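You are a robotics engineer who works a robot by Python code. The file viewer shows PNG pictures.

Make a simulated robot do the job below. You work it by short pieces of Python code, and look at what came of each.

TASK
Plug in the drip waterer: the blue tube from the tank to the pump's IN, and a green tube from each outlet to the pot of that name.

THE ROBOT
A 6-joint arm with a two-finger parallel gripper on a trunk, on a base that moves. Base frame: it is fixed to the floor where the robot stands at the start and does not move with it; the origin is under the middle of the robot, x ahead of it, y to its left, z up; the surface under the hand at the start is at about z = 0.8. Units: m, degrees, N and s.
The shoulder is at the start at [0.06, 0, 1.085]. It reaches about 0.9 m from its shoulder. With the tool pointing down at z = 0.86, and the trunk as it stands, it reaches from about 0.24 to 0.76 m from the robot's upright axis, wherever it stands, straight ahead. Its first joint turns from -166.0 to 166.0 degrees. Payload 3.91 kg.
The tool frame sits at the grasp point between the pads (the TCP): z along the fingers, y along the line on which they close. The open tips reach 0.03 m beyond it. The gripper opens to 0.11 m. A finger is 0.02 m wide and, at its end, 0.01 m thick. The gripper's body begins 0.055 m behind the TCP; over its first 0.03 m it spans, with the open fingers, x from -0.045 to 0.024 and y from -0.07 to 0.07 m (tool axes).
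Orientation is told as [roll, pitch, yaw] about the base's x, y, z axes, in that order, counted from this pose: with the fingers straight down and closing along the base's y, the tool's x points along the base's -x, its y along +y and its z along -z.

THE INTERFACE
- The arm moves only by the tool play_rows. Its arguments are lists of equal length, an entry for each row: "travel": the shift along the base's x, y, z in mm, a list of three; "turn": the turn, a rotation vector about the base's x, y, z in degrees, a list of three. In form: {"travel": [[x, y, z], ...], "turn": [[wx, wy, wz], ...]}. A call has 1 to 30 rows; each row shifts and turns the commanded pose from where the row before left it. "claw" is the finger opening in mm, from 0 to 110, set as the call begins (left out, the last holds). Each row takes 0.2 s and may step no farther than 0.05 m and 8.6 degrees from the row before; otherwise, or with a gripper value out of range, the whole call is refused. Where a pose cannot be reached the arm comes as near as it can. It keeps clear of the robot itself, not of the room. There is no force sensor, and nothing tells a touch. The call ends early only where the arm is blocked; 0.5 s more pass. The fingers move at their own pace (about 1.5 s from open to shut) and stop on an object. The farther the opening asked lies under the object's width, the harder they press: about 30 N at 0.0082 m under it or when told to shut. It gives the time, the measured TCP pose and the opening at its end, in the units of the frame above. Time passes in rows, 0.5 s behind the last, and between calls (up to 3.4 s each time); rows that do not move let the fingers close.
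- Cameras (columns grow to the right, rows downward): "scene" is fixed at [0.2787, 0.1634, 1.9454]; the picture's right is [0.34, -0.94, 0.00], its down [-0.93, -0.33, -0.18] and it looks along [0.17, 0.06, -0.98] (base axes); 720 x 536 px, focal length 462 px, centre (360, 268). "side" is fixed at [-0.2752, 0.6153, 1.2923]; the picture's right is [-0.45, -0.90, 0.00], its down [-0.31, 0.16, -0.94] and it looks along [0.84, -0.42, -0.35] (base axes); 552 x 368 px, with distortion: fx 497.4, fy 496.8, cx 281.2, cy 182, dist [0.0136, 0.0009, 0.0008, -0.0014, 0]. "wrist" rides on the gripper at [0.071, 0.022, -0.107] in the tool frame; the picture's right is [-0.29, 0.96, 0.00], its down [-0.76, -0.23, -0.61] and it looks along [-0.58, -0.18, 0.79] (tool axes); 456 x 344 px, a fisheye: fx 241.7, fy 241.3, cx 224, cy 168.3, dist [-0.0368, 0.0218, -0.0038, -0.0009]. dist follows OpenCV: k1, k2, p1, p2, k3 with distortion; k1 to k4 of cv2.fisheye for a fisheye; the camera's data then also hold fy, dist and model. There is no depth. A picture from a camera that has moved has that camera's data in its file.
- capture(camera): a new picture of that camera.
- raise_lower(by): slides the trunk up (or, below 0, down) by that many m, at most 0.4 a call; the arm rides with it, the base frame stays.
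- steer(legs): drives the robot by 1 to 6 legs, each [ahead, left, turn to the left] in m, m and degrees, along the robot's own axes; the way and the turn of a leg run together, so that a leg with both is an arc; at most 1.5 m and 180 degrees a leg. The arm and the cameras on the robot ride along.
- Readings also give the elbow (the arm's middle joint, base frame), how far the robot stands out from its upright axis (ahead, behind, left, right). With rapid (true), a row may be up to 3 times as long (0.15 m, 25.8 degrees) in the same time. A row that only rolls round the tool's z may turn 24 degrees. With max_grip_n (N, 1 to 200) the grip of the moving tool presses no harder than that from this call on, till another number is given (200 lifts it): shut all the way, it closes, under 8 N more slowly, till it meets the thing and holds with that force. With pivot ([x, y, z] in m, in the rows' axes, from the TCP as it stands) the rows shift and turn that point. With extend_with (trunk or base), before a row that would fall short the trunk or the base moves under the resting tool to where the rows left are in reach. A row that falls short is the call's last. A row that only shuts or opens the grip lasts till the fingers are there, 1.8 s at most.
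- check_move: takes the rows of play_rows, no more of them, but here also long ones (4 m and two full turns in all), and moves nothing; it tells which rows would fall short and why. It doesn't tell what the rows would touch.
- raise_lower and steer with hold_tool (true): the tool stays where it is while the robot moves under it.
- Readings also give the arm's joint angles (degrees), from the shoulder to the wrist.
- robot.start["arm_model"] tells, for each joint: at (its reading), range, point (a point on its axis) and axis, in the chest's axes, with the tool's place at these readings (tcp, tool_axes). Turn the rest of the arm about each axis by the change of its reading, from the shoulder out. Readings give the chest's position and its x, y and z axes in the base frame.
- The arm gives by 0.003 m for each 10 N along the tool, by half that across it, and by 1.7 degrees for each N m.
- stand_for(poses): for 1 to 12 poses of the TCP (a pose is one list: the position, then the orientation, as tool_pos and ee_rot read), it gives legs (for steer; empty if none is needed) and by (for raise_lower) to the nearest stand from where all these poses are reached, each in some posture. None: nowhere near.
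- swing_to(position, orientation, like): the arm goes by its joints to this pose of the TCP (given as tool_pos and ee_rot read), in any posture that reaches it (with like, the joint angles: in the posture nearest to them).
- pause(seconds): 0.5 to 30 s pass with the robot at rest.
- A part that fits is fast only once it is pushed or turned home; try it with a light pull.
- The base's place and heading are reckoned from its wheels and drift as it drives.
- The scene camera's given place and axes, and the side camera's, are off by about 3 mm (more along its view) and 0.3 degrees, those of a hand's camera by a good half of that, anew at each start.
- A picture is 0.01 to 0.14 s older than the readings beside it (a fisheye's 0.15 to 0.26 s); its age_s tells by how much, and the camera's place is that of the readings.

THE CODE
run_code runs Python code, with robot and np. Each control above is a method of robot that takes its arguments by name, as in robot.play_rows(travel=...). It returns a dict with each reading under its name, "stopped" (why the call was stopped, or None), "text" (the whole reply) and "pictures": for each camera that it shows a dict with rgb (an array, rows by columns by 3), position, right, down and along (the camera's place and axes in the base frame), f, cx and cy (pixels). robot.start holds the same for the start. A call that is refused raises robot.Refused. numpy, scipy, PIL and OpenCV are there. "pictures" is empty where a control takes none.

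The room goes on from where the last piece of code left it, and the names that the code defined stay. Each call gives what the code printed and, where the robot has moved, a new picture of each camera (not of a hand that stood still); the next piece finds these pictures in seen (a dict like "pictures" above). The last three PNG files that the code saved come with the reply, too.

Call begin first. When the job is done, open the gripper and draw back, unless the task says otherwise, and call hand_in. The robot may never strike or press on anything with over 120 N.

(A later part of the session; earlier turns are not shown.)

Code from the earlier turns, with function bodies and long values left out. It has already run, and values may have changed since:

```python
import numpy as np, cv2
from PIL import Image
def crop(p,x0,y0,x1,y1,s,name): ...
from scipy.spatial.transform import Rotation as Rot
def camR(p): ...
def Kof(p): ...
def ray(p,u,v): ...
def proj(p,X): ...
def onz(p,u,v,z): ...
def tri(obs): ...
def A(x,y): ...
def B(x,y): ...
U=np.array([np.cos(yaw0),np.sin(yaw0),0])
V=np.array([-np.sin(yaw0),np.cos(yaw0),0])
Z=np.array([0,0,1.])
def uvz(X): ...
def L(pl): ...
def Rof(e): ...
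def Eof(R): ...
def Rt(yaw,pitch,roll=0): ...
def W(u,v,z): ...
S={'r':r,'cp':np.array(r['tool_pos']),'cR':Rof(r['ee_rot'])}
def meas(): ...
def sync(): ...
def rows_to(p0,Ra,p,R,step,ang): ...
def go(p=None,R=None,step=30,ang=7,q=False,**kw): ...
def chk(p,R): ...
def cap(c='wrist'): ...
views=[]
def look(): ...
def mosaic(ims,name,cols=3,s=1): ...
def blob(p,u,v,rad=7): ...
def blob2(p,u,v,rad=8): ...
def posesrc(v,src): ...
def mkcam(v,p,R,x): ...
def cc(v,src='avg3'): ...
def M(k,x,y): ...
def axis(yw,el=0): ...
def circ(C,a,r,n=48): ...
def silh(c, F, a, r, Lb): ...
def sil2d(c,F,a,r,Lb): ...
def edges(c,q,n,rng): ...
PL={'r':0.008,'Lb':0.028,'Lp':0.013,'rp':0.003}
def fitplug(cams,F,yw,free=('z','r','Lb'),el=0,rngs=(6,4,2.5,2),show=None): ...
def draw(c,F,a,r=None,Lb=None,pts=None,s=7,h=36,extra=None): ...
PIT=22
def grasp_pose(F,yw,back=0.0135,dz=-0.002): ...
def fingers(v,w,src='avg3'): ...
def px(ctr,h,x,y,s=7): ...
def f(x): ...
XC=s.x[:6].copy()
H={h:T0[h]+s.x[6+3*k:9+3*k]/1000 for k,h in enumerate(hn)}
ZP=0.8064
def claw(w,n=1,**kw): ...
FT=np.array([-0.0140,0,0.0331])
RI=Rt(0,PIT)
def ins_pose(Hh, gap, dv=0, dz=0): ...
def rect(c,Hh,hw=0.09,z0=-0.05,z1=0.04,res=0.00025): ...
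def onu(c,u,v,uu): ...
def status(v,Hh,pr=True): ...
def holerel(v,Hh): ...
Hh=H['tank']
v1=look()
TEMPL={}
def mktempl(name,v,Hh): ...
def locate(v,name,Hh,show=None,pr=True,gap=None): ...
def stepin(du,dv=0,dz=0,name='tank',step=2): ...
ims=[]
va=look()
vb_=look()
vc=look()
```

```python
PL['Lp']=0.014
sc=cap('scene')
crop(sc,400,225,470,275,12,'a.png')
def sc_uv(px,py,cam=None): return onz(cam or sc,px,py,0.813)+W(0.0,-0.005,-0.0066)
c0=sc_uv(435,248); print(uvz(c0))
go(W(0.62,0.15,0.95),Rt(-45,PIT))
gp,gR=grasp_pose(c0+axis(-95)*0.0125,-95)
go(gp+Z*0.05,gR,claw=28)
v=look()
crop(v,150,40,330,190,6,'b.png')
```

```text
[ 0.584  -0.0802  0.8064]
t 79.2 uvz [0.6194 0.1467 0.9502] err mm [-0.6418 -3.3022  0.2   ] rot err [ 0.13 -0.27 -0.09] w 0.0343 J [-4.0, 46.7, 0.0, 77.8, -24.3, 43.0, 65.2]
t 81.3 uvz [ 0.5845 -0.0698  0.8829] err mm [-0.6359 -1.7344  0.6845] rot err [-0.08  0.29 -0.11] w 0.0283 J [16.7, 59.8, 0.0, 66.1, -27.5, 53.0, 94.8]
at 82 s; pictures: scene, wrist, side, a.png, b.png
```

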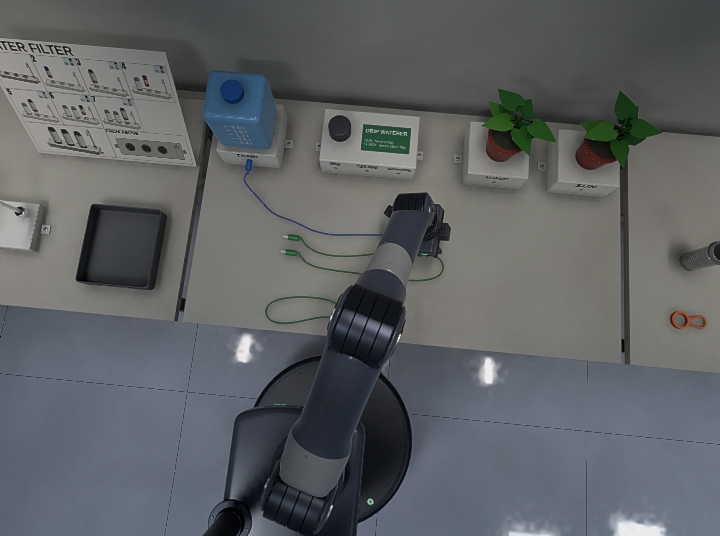

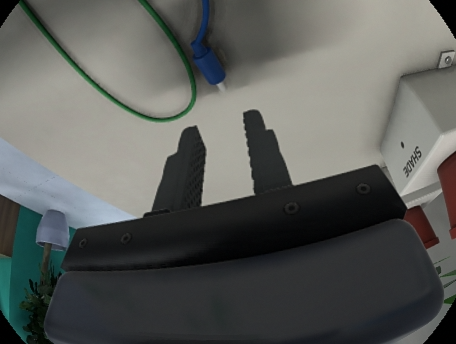

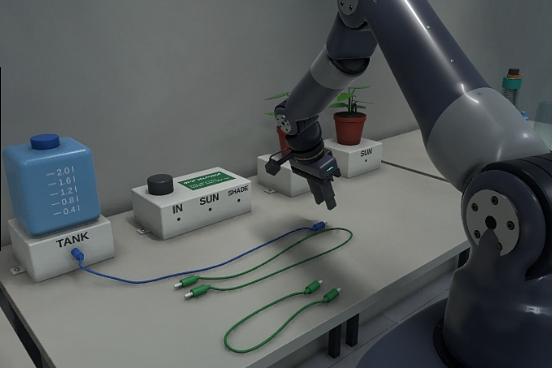

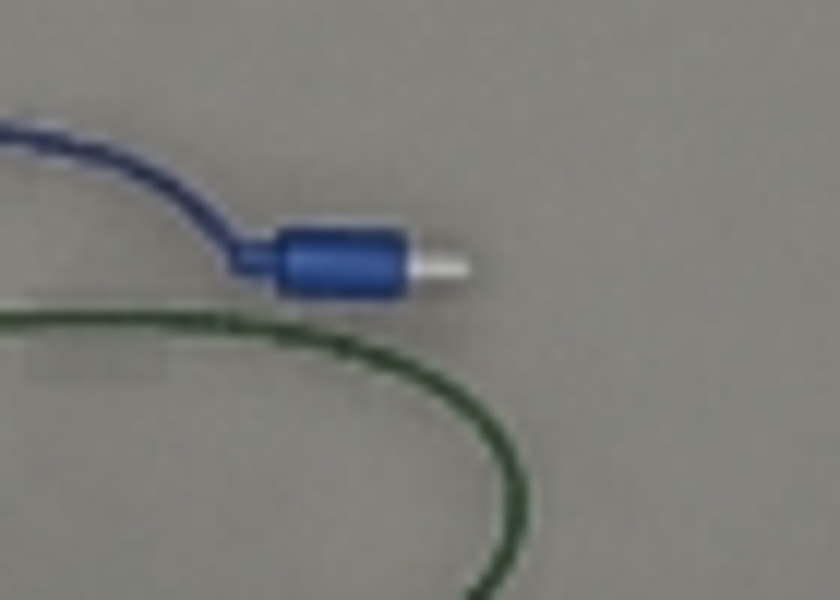

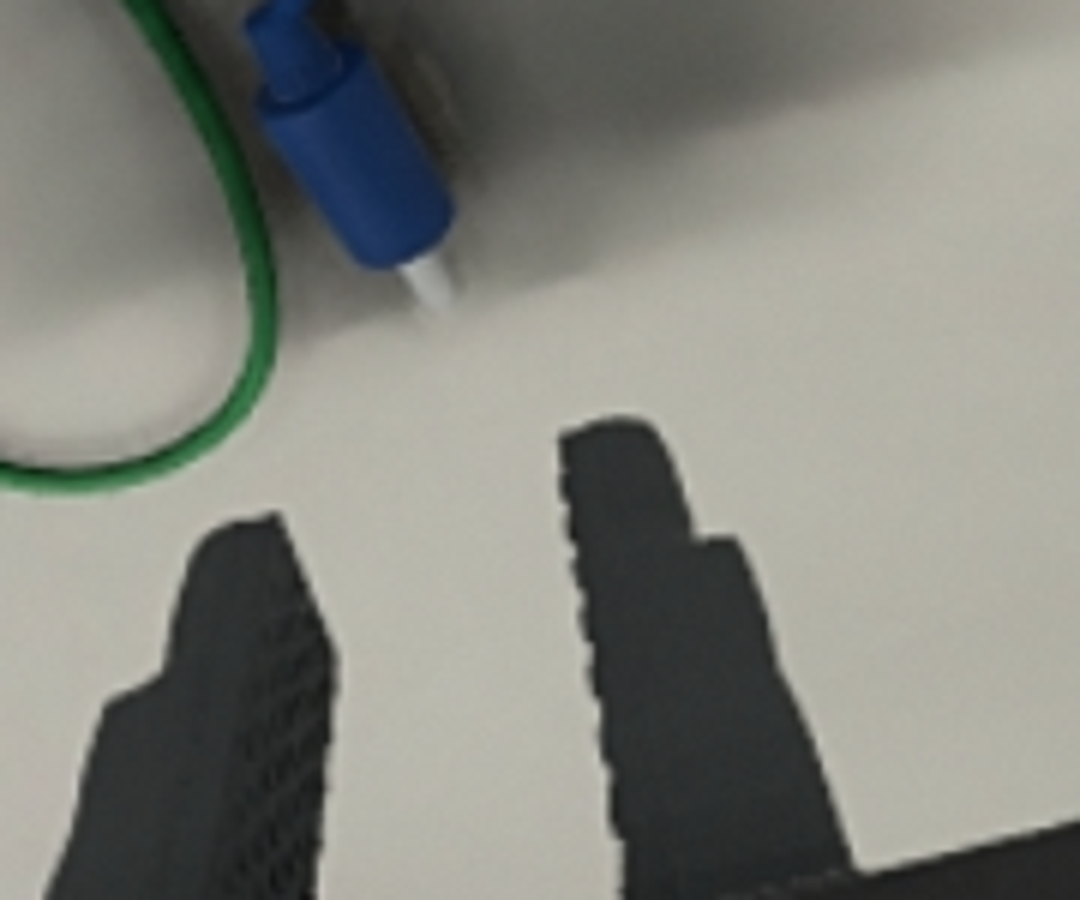

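```python
def topmap(c,u0,u1,v0,v1,z=0.801,res=0.00025,off=np.zeros(3),grid=0.02):
    us=np.arange(u1,u0,-res); vs=np.arange(v1,v0,-res); VV,UU=np.meshgrid(vs,us)
    X=UU.reshape(-1,1)*U+VV.reshape(-1,1)*V+z*Z+off; q=proj(c,X).astype(np.float32)
    im=cv2.remap(c['rgb'],q[:,0].reshape(VV.shape),q[:,1].reshape(VV.shape),cv2.INTER_CUBIC).copy()
    ov=im.copy()
    for uu in np.arange(np.ceil(u0/grid)*grid,u1,grid):
        y=int((u1-uu)/res); cv2.line(ov,(0,y),(im.shape[1],y),(255,255,0),1); cv2.putText(im,'%.2f'%uu,(2,y-2),0,0.45,(255,255,255),1); cv2.putText(ov,'%.2f'%uu,(2,y-2),0,0.45,(255,255,255),1)
    for vv in np.arange(np.ceil(v0/grid)*grid,v1,grid):
        x=int((v1-vv)/res); cv2.line(ov,(x,0),(x,im.shape[0]),(255,255,0),1); cv2.putText(im,'%.2f'%vv,(x+2,12),0,0.45,(255,255,255),1); cv2.putText(ov,'%.2f'%vv,(x+2,12),0,0.45,(255,255,255),1)
    return cv2.addWeighted(im,0.7,ov,0.3,0)
c=cc(v)
F0=onz(c,214,78,ZP); Fb2,yb2,_=fitplug([c],F0,-88,free=(),show='b.png')
Image.fromarray(topmap(c,0.48,0.66,-0.14,0.08)).save('a.png')
OFFS=W(0,0.003,0.005)
Image.fromarray(topmap(sc,0.48,0.66,-0.14,0.08,off=OFFS)).save('c.png')
```

```text
plug u,v,z,yaw,el,r,Lb [587.71 -73.2  806.4  -87.36   0.     7.4   25.  ] n 20 med 0.14
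at 82 s; pictures: b.png, a.png, c.png
```

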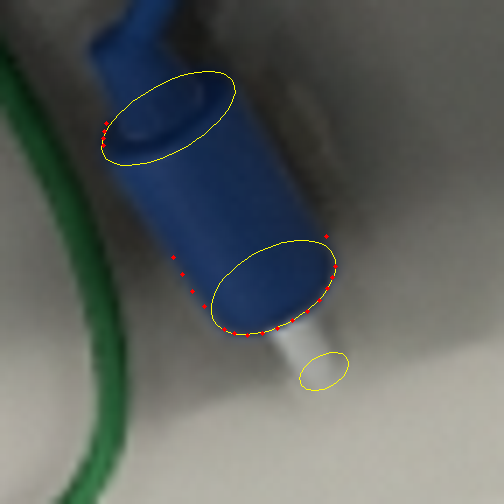

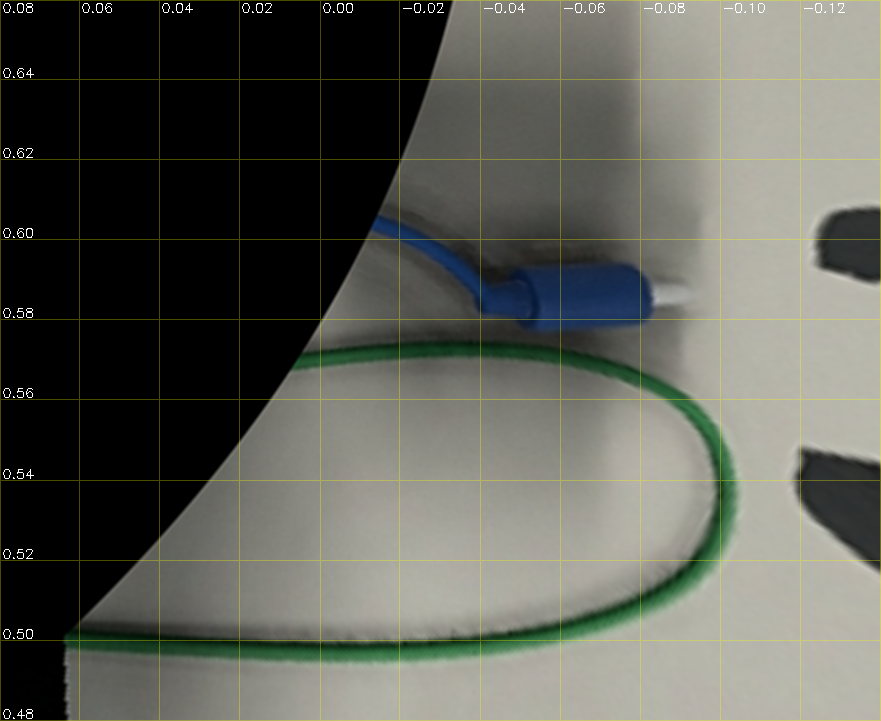

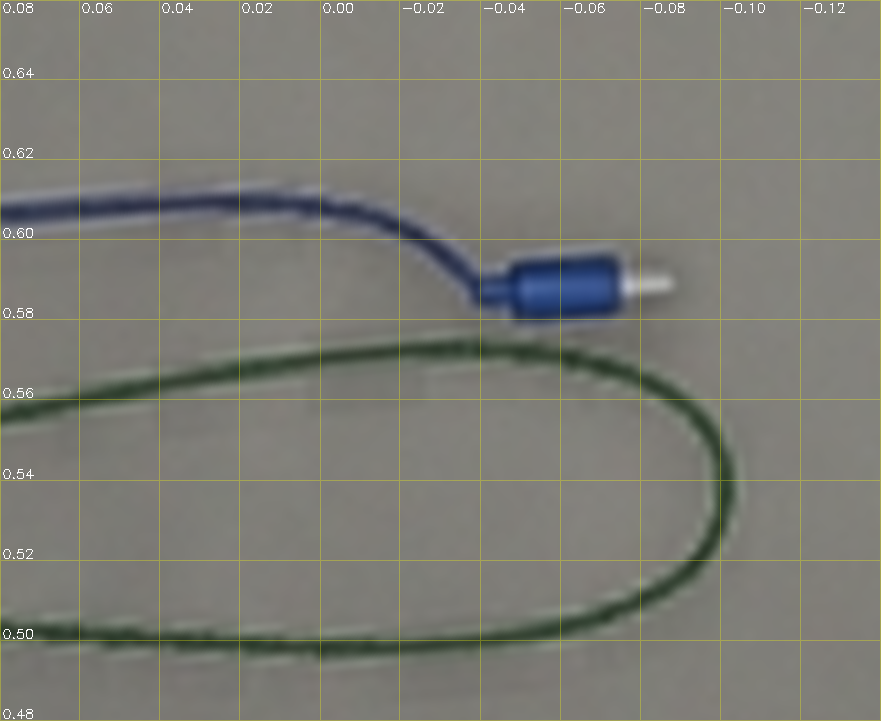

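```python
CO=W(0.0005,0.0012,-0.0006)   # commanded minus actual, typical
Rv=Rt(-90,0)
go(W(0.589,0.0,0.86)+CO,Rv,claw=0)
S['r']=robot.pause(seconds=0.5)
go(W(0.589,0.0,0.8303)+CO,Rv,step=8)
v=look()
go(W(0.548,-0.008,0.8303)+CO,Rv,step=6)
v2=look()
go(W(0.553,-0.008,0.88)+CO,Rv,step=12)
gp,gR=grasp_pose(Fb2,-88,dz=-0.0023)
go(gp+Z*0.03+CO,gR,claw=26)
S['r']=robot.pause(seconds=0.5)
vh=look()
mosaic([k['rgb'][20:220,120:340] for k in (v,v2,vh)],'a.png',3,2.2)
```

```text
t 83.0 uvz [ 0.5899 -0.0015  0.8608] err mm [ 0.427  -2.6522  1.4   ] rot err [-0.1  0.2 -0.3] w 0.0002 J [17.5, 60.6, 0.0, 66.1, -0.2, 53.4, 72.8]
t 84.5 uvz [ 0.5897 -0.0021  0.8292] err mm [ 0.1549 -3.3048 -0.5   ] rot err [-0.1  0.  -0.4] w 0.0002 J [17.5, 63.9, 0.0, 65.6, -0.2, 50.6, 72.8]
t 86.9 uvz [ 0.5477 -0.0096  0.8313] err mm [-0.7692 -2.8482  1.6   ] rot err [-0.1 -0.1 -0.4] w 0.0002 J [19.8, 59.8, 0.0, 74.9, -0.2, 45.2, 70.6]
t 88.7 uvz [ 0.5517 -0.0087  0.8796] err mm [-1.8081 -1.91    0.2   ] rot err [-0.1  0.  -0.4] w 0.0002 J [19.5, 54.6, 0.0, 74.4, -0.2, 50.9, 70.8]
t 90.0 uvz [ 0.5884 -0.0505  0.8613] err mm [ 1.0435 -3.255  -0.0155] rot err [ 0.01 -0.37 -0.25] w 0.0263 J [15.0, 60.5, 0.0, 69.3, -29.0, 47.1, 92.6]
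at 91 s; pictures: scene, wrist, side, a.png
```

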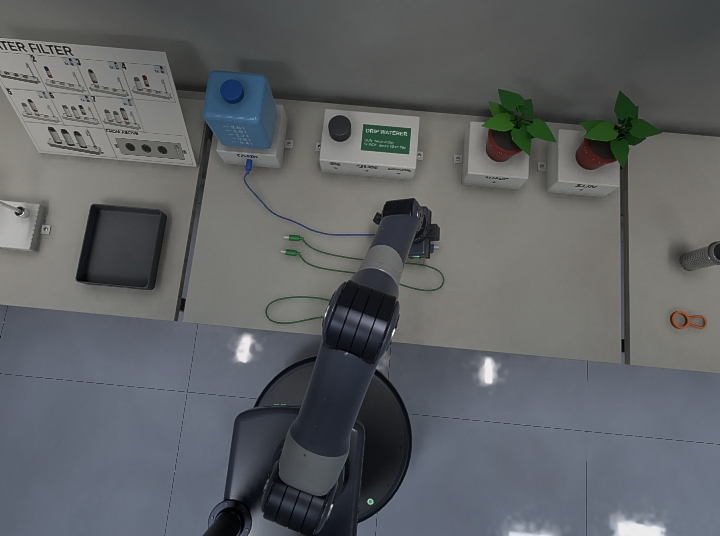

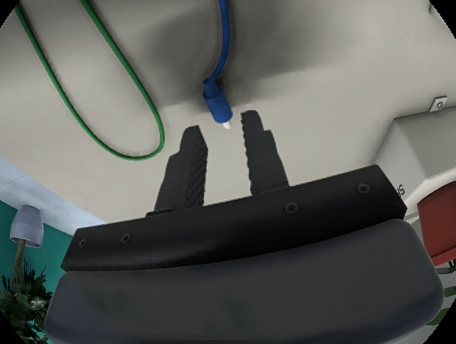

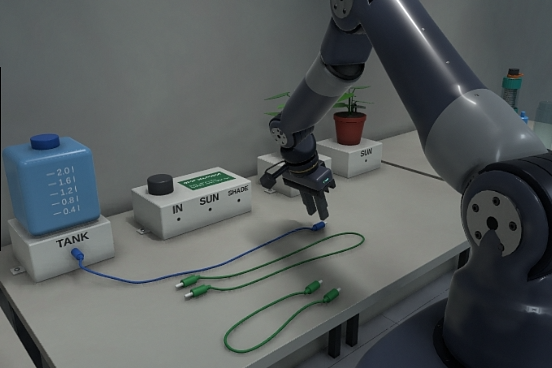

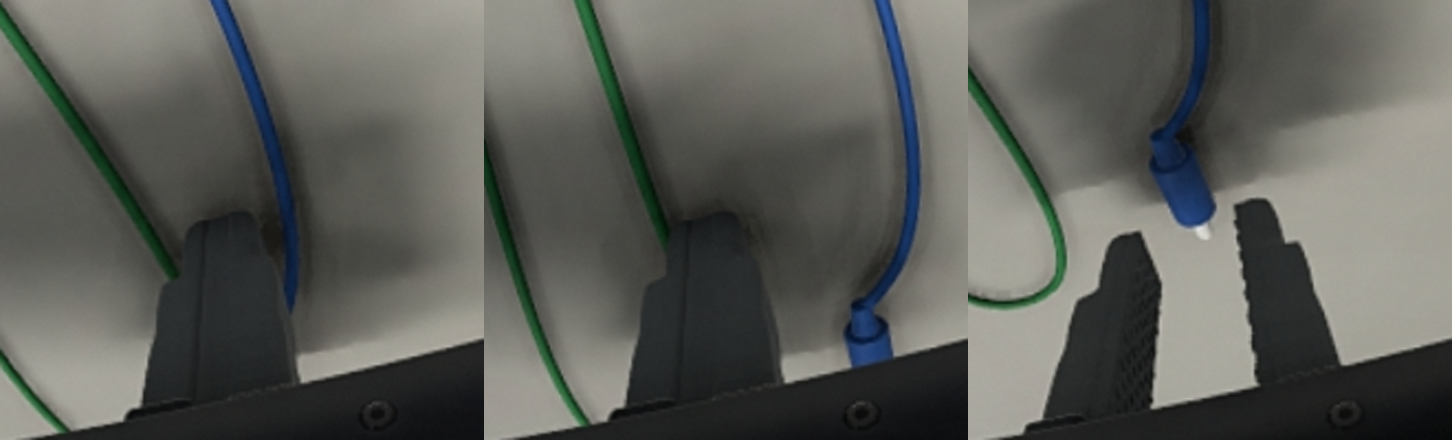

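```python
def descend(vh,F,yw,zp=None):
    zp=zp or ZP
    Fa,ya,_=fitplug([cc(vh)],np.r_[F[:2],zp],yw,free=())
    gp,gR=grasp_pose(Fa,ya,dz=-0.0023); pa,Ra=posesrc(vh,'avg3')
    go(S['cp']+(gp-pa),gR,step=10)
    v=look(); c=cc(v)
    Fb,yb,xb=fitplug([c],Fa,ya,free=(),rngs=(3,2))
    p,R=posesrc(v,'avg3'); ft=R.T@(Fb-p); print('F in tool',ft*1000,'tip z',(p+R[:,2]*0.03)[2],'yaw',ya,yb)
    return v,Fb,yb,ft
def grip_lift(vpre,h=0.04):
    claw(0); vg=look(); go(S['cp']+Z*h,step=10); vl=look()
    mosaic([k['rgb'][95:175,185:265] for k in (vpre,vg,vl)],'a.png',3,6); return vl
vpre,Fb,yb,ft=descend(vh,Fb2,-88)
if abs(ft[1])<0.002 and abs(ft[0]+0.014)<0.002: vl=grip_lift(vpre)
```

```text
plug u,v,z,yaw,el,r,Lb [588.16 -73.47 806.4  -87.18   0.     7.4   25.  ] n 31 med 0.08
t 92.0 uvz [ 0.5852 -0.0492  0.8328] err mm [-0.5483 -1.9569  1.0686] rot err [ 0.11 -0.18 -0.04] w 0.0263 J [15.1, 63.7, 0.0, 69.3, -30.5, 44.1, 93.8]
plug u,v,z,yaw,el,r,Lb [587.97 -73.99 806.4  -87.01   0.     7.4   25.  ] n 25 med 0.1
F in tool [-13.9682   0.369   33.468 ] tip z 0.8044112218474655 yaw -87.18416748713516 -87.01394830609935
claw 0.0134 None
t 94.9 uvz [ 0.5864 -0.0501  0.8717] err mm [ 0.6569 -2.8883 -0.0314] rot err [ 0.2  -0.08 -0.08] w 0.0133 J [15.1, 59.1, 0.0, 70.1, -28.7, 47.4, 91.1]
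at 95 s; pictures: scene, wrist, side, a.png
```

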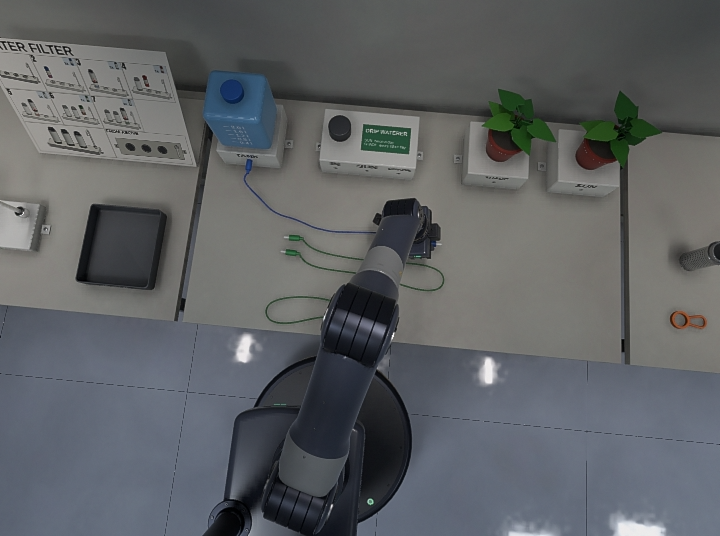

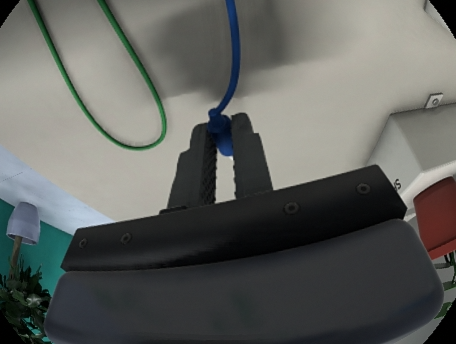

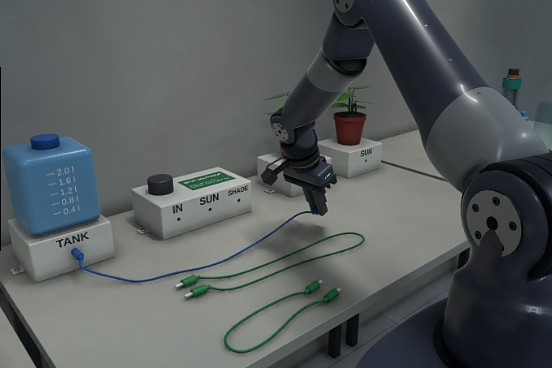

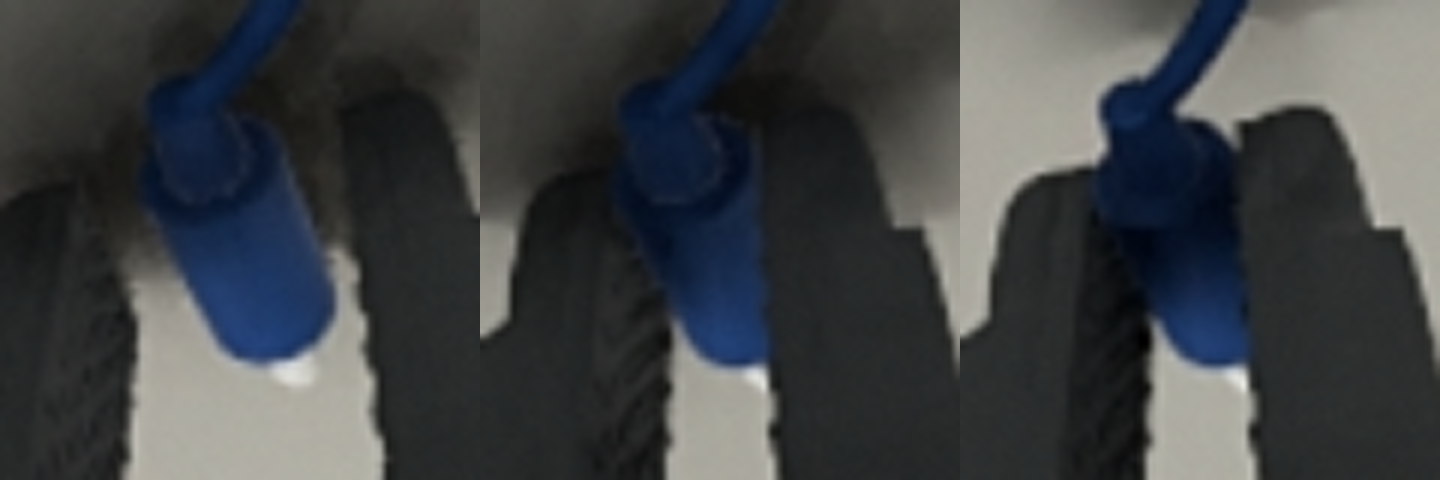

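```python
def front_row(v):
    R=v['rgb'].astype(float)[146:166,224:228,0].mean(1); g=np.diff(R); j=g.argmax(); w=np.clip(g-0.3*g[j],0,None)*(abs(np.arange(len(g))-j)<3)
    return 146.5+(w*np.arange(len(g))).sum()/w.sum()
FR0=front_row(v1); FT0=np.array([-0.0140,0,0.0331]); print(FR0,front_row(vl))
def setFT(v):
    global FT
    d=front_row(v)-FR0; ci=mkcam(v,np.zeros(3),np.eye(3),XC); r_=FT0-ci['position']; n=np.array([-r_[2],0,r_[0]]); n/=np.linalg.norm(n)
    k=(proj(ci,FT0+n*0.001)-proj(ci,FT0))[1]; FT=FT0+n*0.001*d/k; print('row shift',round(d,2),'FT',FT*1000)
setFT(vl)
go(W(0.68,0.0,0.875),Rt(-15,PIT),step=15,ang=5)
s1=cap('side')
go(W(0.70,0.10,0.87),Rt(10,PIT),step=15,ang=5)
s2=cap('side')
mosaic([s1['rgb'][150:368,0:420],s2['rgb'][150:368,0:420]],'a.png',1,2.5)
```

```text
154.7846283783784 155.7263418079096
row shift 0.94 FT [-14.5663   0.      32.7558]
t 98.8 uvz [ 0.6814 -0.0027  0.8738] err mm [ 1.4285 -2.7022 -1.2   ] rot err [-0.08 -0.29  0.  ] w 0.0135 J [15.2, 61.8, 0.0, 63.5, 0.3, 32.3, -0.5]
t 100.7 uvz [0.7002 0.0973 0.8687] err mm [ 0.1619 -2.7075 -1.3   ] rot err [-0.06 -0.21 -0.04] w 0.0135 J [8.3, 62.7, 0.0, 62.5, 12.2, 34.1, -27.2]
at 101 s; pictures: scene, wrist, side, a.png
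```

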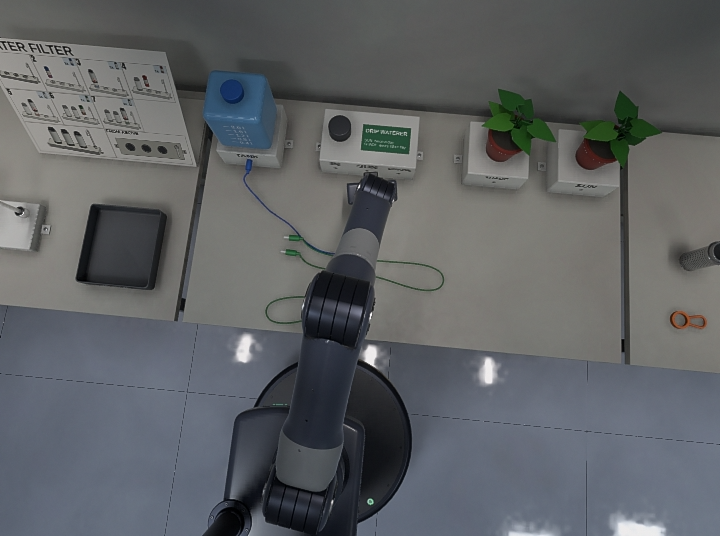

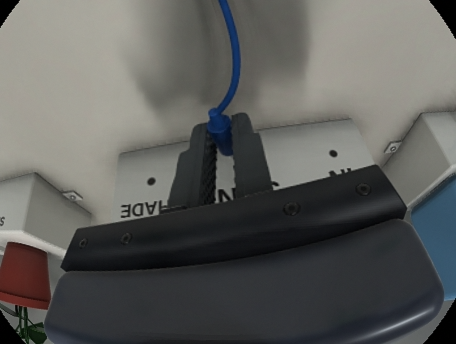

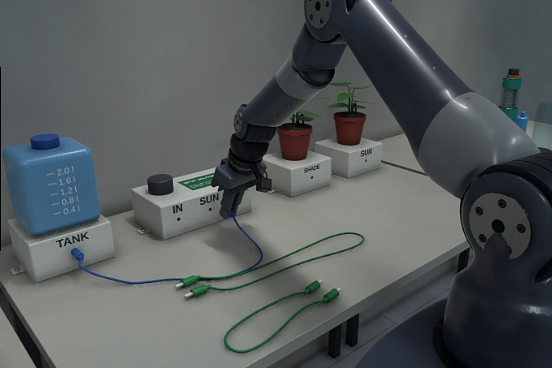

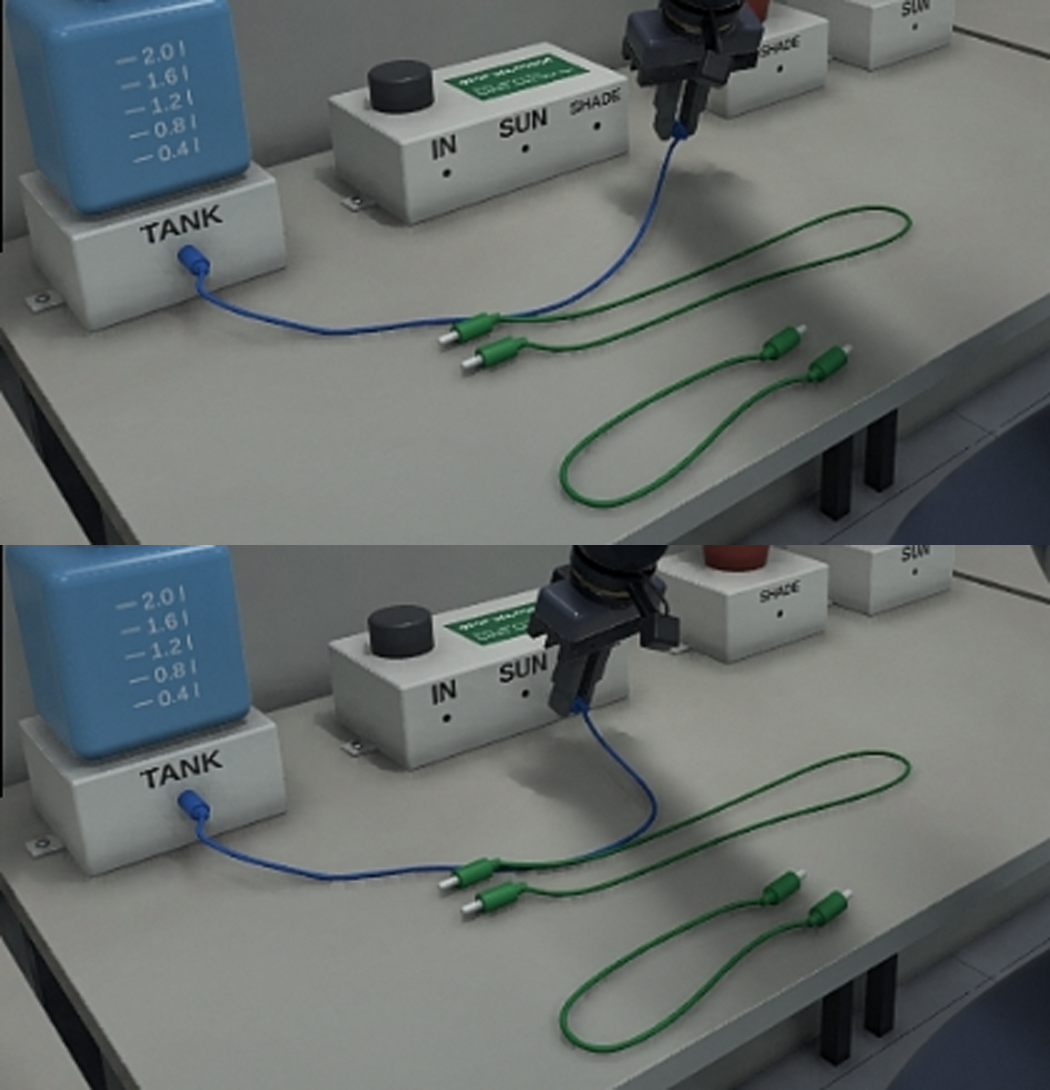

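```python
mktempl('in',views[1],H['in']); mktempl('sun',views[2],H['sun']); mktempl('shade',views[3],H['shade'])
def approach(name,gap=0.010):
    global Hh
    Hh=H[name]
    go(ins_pose(Hh,gap+0.012,0.011,0.0)+CO,RI,step=12,q=True)
    go(ins_pose(Hh,gap,0.011,0.0)+CO,RI,step=6)
    v=look(); setFT(v); status(v,Hh); holerel(v,Hh); e,s_=locate(v,name,Hh); return v,e
v,e=approach('in')
go(S['cp']+W(-3-e[0],-e[1],-e[2]-0.2)/1000,step=4)
v2=look(); status(v2,Hh); e,_=locate(v2,'in',Hh)
mosaic([k['rgb'][105:205,185:265] for k in (v,v2)],'a.png',2,6)
mosaic([np.dstack([TEMPL[k]]*3).astype(np.uint8) for k in ('in','sun','shade')],'b.png',3)
```

```text
t 103.6 uvz [0.7137 0.1984 0.8643] err mm [ 0.3484 -3.7272  0.9977] rot err [-0.09  0.1  -0.14] w 0.0135 J [-3.3, 64.4, 0.0, 59.9, -2.3, 33.8, 4.8]
row shift 0.66 FT [-14.3979   0.      32.8582]
tip-hole mm {'cmd': [-9.6, 12.2, -0.8], 'meas': [-9.5, 8.3, 0.1], 'cam': [-9.0, 8.6, -0.3], 'avg': [-9.2, 8.4, -0.1]}
blob [225.9 167.3  62.   97. ] hole seen - H [-0.   -0.72  0.46] tip - seen hole [-9.24  9.15 -0.59]
ncc 0.99 hole-H [-0.  -0.8  0.4] tip-hole [-9.24  9.22 -0.52]
t 105.0 uvz [0.719 0.19  0.864] err mm [-0.625  -2.8889  0.3728] rot err [-0.09  0.1  -0.04] w 0.0135 J [-2.4, 65.1, 0.0, 58.4, -1.6, 34.7, 3.4]
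tip-hole mm {'cmd': [-3.4, 3.0, -0.4], 'meas': [-4.1, -0.0, -0.2], 'cam': [-3.5, 1.6, 0.1], 'avg': [-3.8, 0.8, -0.1]}
ncc 0.98 hole-H [-0.   0.5  0.3] tip-hole [-3.84  0.31 -0.37]
at 106 s; pictures: scene, wrist, side, a.png, b.png
```

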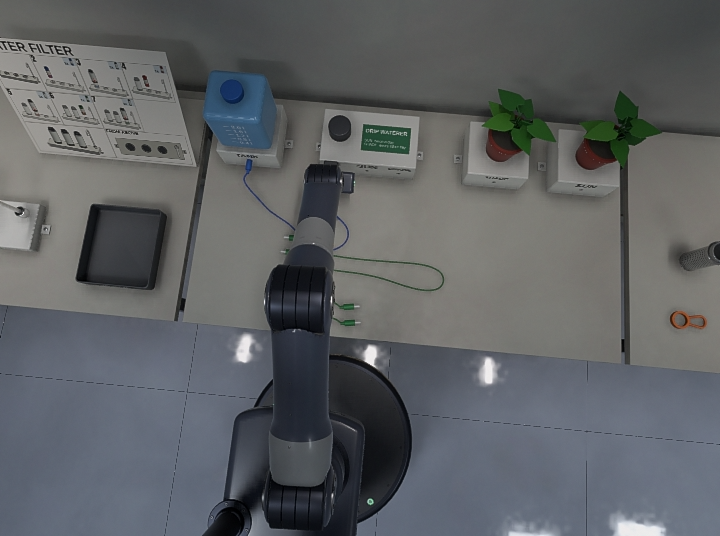

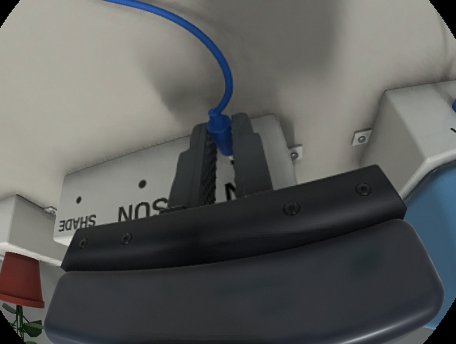

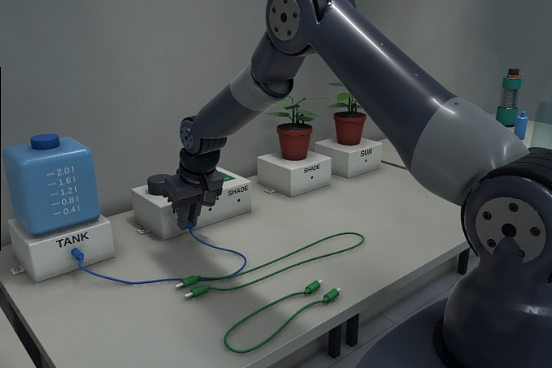

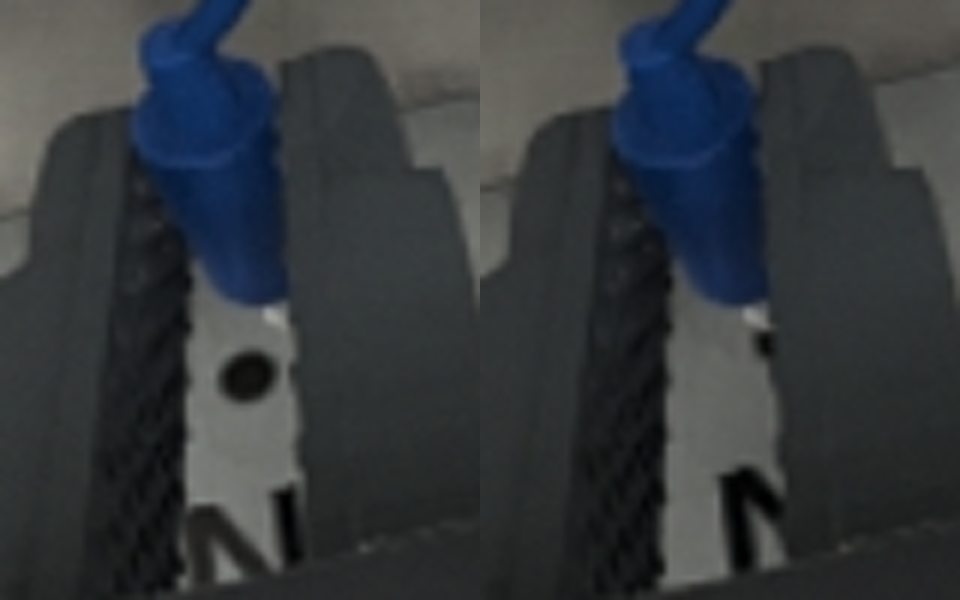

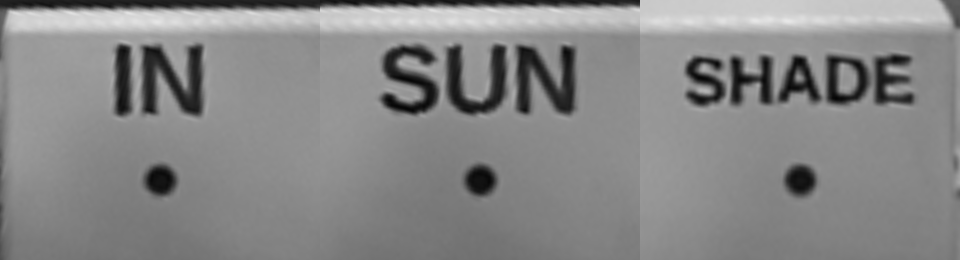

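```python
def stepin(du,dv=0,dz=0,name='tank',step=2):
    go(S['cp']+W(du,dv,dz)/1000,step=step,q=True)
    v=look(); o=status(v,Hh,False); e,s_=locate(v,name,Hh,pr=False); ims.append(v['rgb'][105:205,185:265]); S['v']=v
    d=e[0]+e[2]/0.73
    print('cmd %.1f depth %.1f'%(o['cmd'][0],d),'e',np.round(e,1),'ncc %.2f'%s_,'row %.1f'%(front_row(v)-FR0),'rot',np.round(uvz(Rot.from_matrix(posesrc(v,'avg')[1]@v['cR'].T).as_rotvec(degrees=True)),2))
    return o['cmd'][0],d,e
def feed(name,e):
    global ims
    ims=[]
    c,d,e=stepin(2.3,-e[1],-e[2]-0.3,name)
    c,d,e=stepin(3,-e[1]*0.7,0,name)
    for k in range(9):
        lag=c-e[0]
        if (d<7 and lag>3.0) or c-d>5.3: break
        c,d,e=stepin(3 if d<12 else 2,0,0,name)
    mosaic(ims,'a.png',5,3.5); return c,d
c,d=feed('in',e)
```

```text
cmd -1.1 depth -2.2 e [-0.7 -0.3 -1.1] ncc 0.98 row 0.6 rot [-0.1   0.12 -0.08]
cmd 1.9 depth 0.4 e [ 2.1 -0.3 -1.2] ncc 0.98 row 0.5 rot [-0.06  0.13 -0.05]
cmd 4.9 depth 4.0 e [ 5.5  0.1 -1. ] ncc 0.98 row 0.5 rot [-0.08  0.16  0.03]
cmd 7.9 depth 5.2 e [ 5.9  0.2 -0.5] ncc 0.98 row 0.4 rot [ 0.01  0.17 -0.3 ]
cmd 10.9 depth 8.3 e [ 9.2  0.1 -0.6] ncc 0.98 row 0.3 rot [-0.    0.19 -0.43]
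cmd 13.9 depth 9.8 e [11.1  0.  -0.9] ncc 0.98 row 0.2 rot [-0.01  0.4  -0.47]
cmd 16.9 depth 12.6 e [13.3  0.2 -0.5] ncc 0.98 row 0.2 rot [-0.05  0.49 -0.49]
cmd 18.9 depth 15.1 e [17.1 -0.2 -1.4] ncc 0.97 row 0.5 rot [-0.05  0.47 -0.45]
cmd 20.9 depth 15.0 e [17.  -0.2 -1.5] ncc 0.97 row 0.4 rot [-0.01  0.62 -0.32]
at 116 s; pictures: scene, wrist, side, a.png
```

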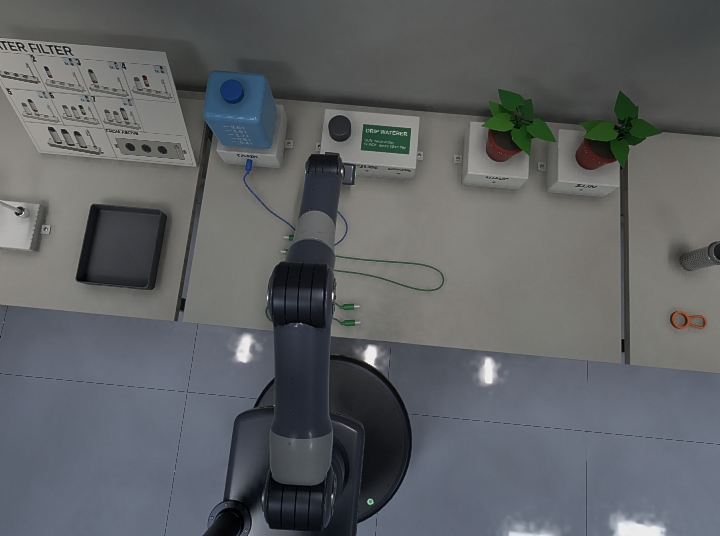

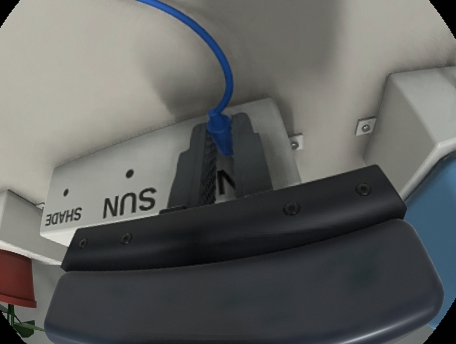

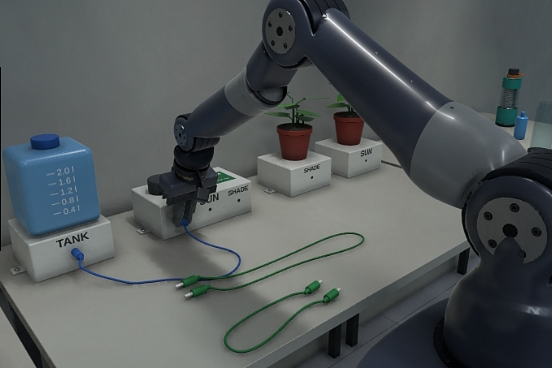

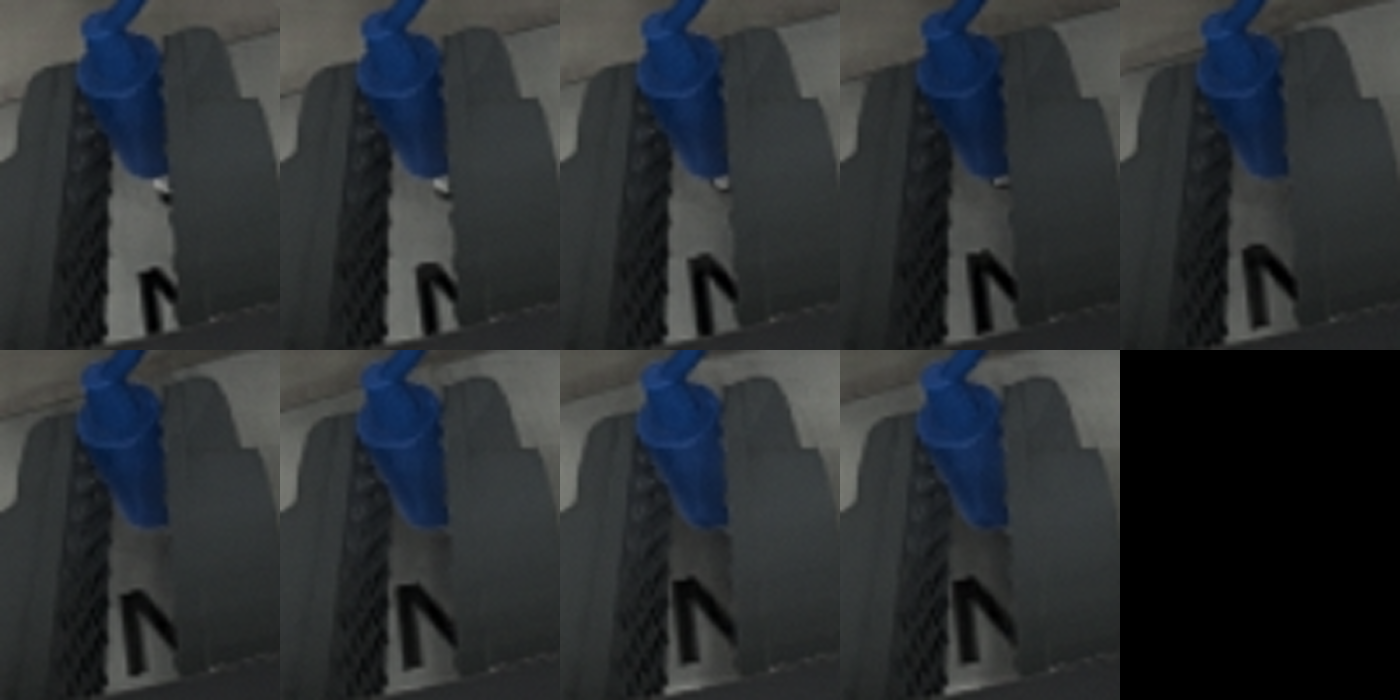

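```python
def finish(name,c,d):
    global ims
    ims=[]
    c1,d1,e=stepin(-(c-d)-1.5,0,0,name)
    if d1<d-0.8: print('came out!'); return False
    go(S['cp']+U*0.005,step=2,q=True); go(S['cp']-U*0.0025,step=2,q=True)
    claw(32); S['r']=robot.pause(seconds=0.5)
    va=look()
    go(S['cp']-RI[:,2]*0.05,step=10,q=True)
    vb_=look()
    F,y,x=fitplug([cc(va),cc(vb_)],H[name],0,free=('z',),rngs=(3,2)); print('front face - hole',uvz(F-H[name])*1000)
    mosaic([v['rgb'][60:200,160:340] for v in (va,vb_)],'a.png',2,4); return True
if finish('in',c,d):
    go(W(0.62,0.08,0.97),Rt(0,PIT))
    go(W(0.60,0.0,0.97),Rt(0,PIT))
    sc=cap('scene'); Image.fromarray(topmap(sc,0.34,0.78,-0.14,0.46,off=OFFS,res=0.0005,grid=0.04)).save('b.png')
```

```text
cmd 13.5 depth 15.3 e [17.4 -0.3 -1.5] ncc 0.97 row 0.5 rot [-0.06 -0.16 -0.4 ]
claw 0.0316 None
plug u,v,z,yaw,el,r,Lb [764.03 191.27 837.66   0.17   0.     7.4   25.  ] n 64 med 0.13
front face - hole [ 1.3848  1.3223 -1.3298]
t 124.3 uvz [0.6205 0.0788 0.9701] err mm [ 0.5068 -1.151   0.1   ] rot err [ 0.18 -0.2  -0.12] w 0.0316 J [10.4, 43.0, 0.0, 80.7, 7.0, 34.6, -15.3]
t 125.4 uvz [ 0.6012 -0.0045  0.97  ] err mm [ 1.2293 -4.4784  0.    ] rot err [ 0.19 -0.1  -0.22] w 0.0316 J [20.2, 43.4, 0.0, 79.9, 12.8, 36.4, -29.0]
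at 125 s; pictures: scene, wrist, side, a.png, b.png
```

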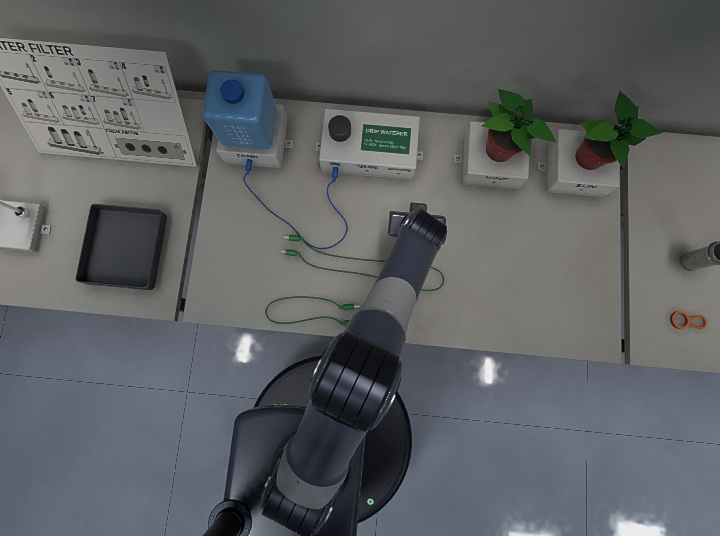

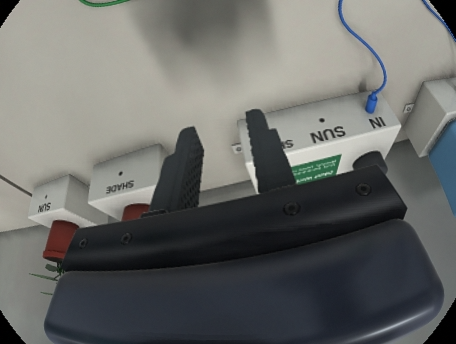

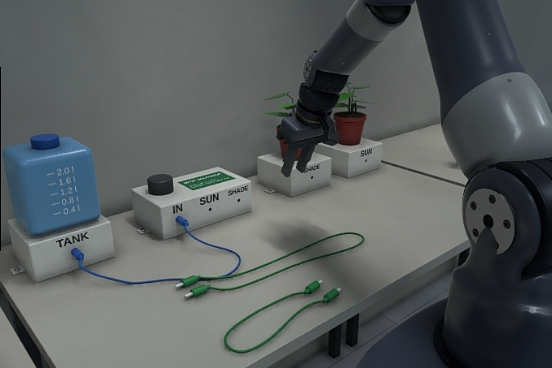

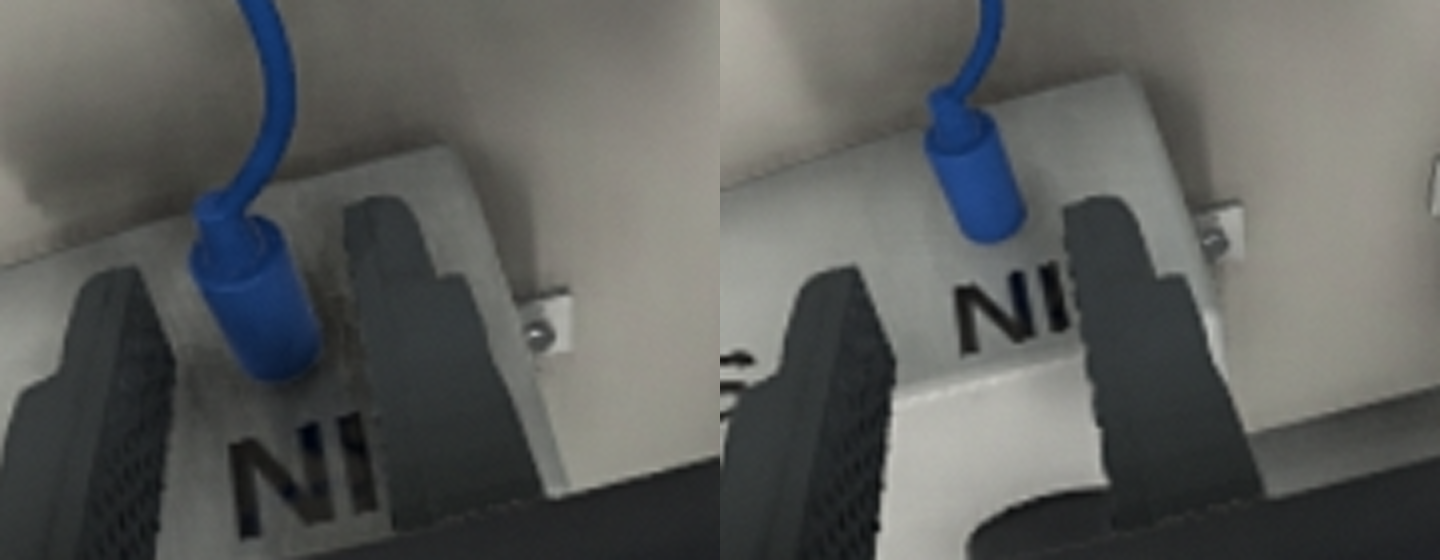

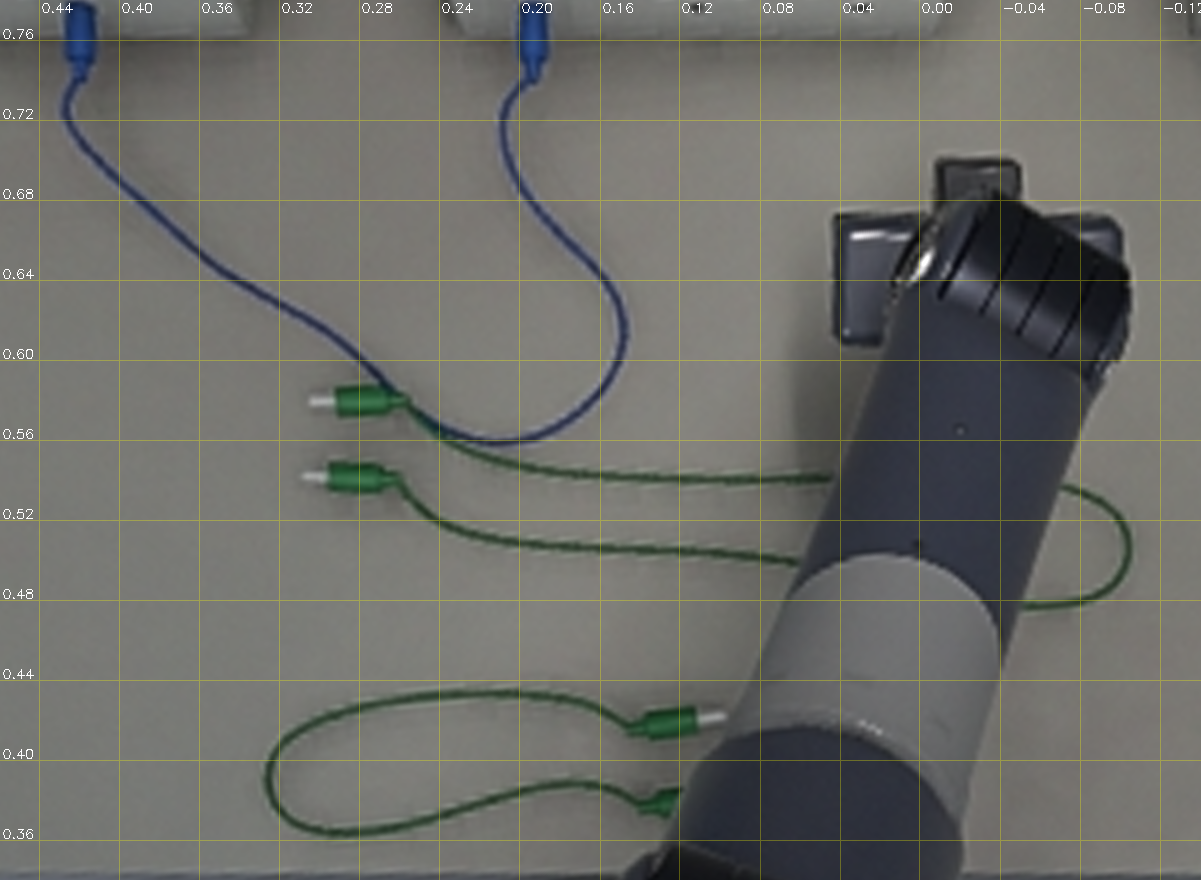

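```python
CO=W(0.0,0.002,-0.0004)
Rv=Rt(45,0)
go(W(0.59,0.30,0.93),Rv,claw=0)
go(W(0.593,0.335,0.86)+CO,Rv,step=15)
go(W(0.593,0.335,0.8305)+CO,Rv,step=8)
go(W(0.615,0.305,0.8305)+CO,Rv,step=6)
go(W(0.640,0.270,0.8305)+CO,Rv,step=6)
v=look()
go(W(0.636,0.273,0.88)+CO,Rv,step=10)
go(W(0.58,0.22,0.92),Rt(90,PIT),claw=28)
v2=look()
Image.fromarray(topmap(cc(v2),0.48,0.74,0.14,0.42,res=0.0003)).save('a.png')
```

```text
t 128.1 uvz [0.5901 0.2975 0.9311] err mm [ 0.0914 -2.47    1.1   ] rot err [ 0.    0.14 -0.  ] w 0.0 J [-14.0, 52.2, 0.0, 68.3, 0.0, 59.6, -31.2]
t 129.8 uvz [0.5933 0.3336 0.86  ] err mm [ 0.3178 -3.4299  0.4   ] rot err [ 0.07  0.21 -0.1 ] w 0.0 J [-17.5, 60.8, 0.0, 65.5, 0.1, 53.7, -27.6]
t 131.1 uvz [0.5925 0.3338 0.8304] err mm [-0.4567 -3.2296  0.3   ] rot err [ 0.07  0.21 -0.1 ] w 0.0 J [-17.5, 64.1, 0.0, 64.9, 0.1, 51.0, -27.6]
t 132.9 uvz [0.6149 0.3042 0.8303] err mm [-0.1391 -2.758   0.2   ] rot err [ 0.07  0.21 -0.1 ] w 0.0 J [-14.0, 65.6, 0.0, 61.4, 0.2, 53.0, -31.1]
t 134.8 uvz [0.6396 0.2683 0.8309] err mm [-0.4479 -3.6846  0.8   ] rot err [ 0.07  0.21 -0.1 ] w 0.0 J [-10.0, 67.7, 0.0, 56.6, 0.2, 55.7, -35.1]
t 136.7 uvz [0.6366 0.2718 0.8805] err mm [ 0.6209 -3.241   0.9   ] rot err [ 0.07  0.21 -0.1 ] w 0.0 J [-10.4, 62.2, 0.0, 58.0, 0.1, 59.8, -34.7]
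t 138.9 uvz [0.5798 0.2162 0.9202] err mm [-0.1958 -3.7844  0.2   ] rot err [ 0.2   0.28 -0.19] w 0.0278 J [3.0, 51.6, 0.0, 75.0, 26.5, 57.7, -107.9]
at 139 s; pictures: scene, wrist, side, a.png
```

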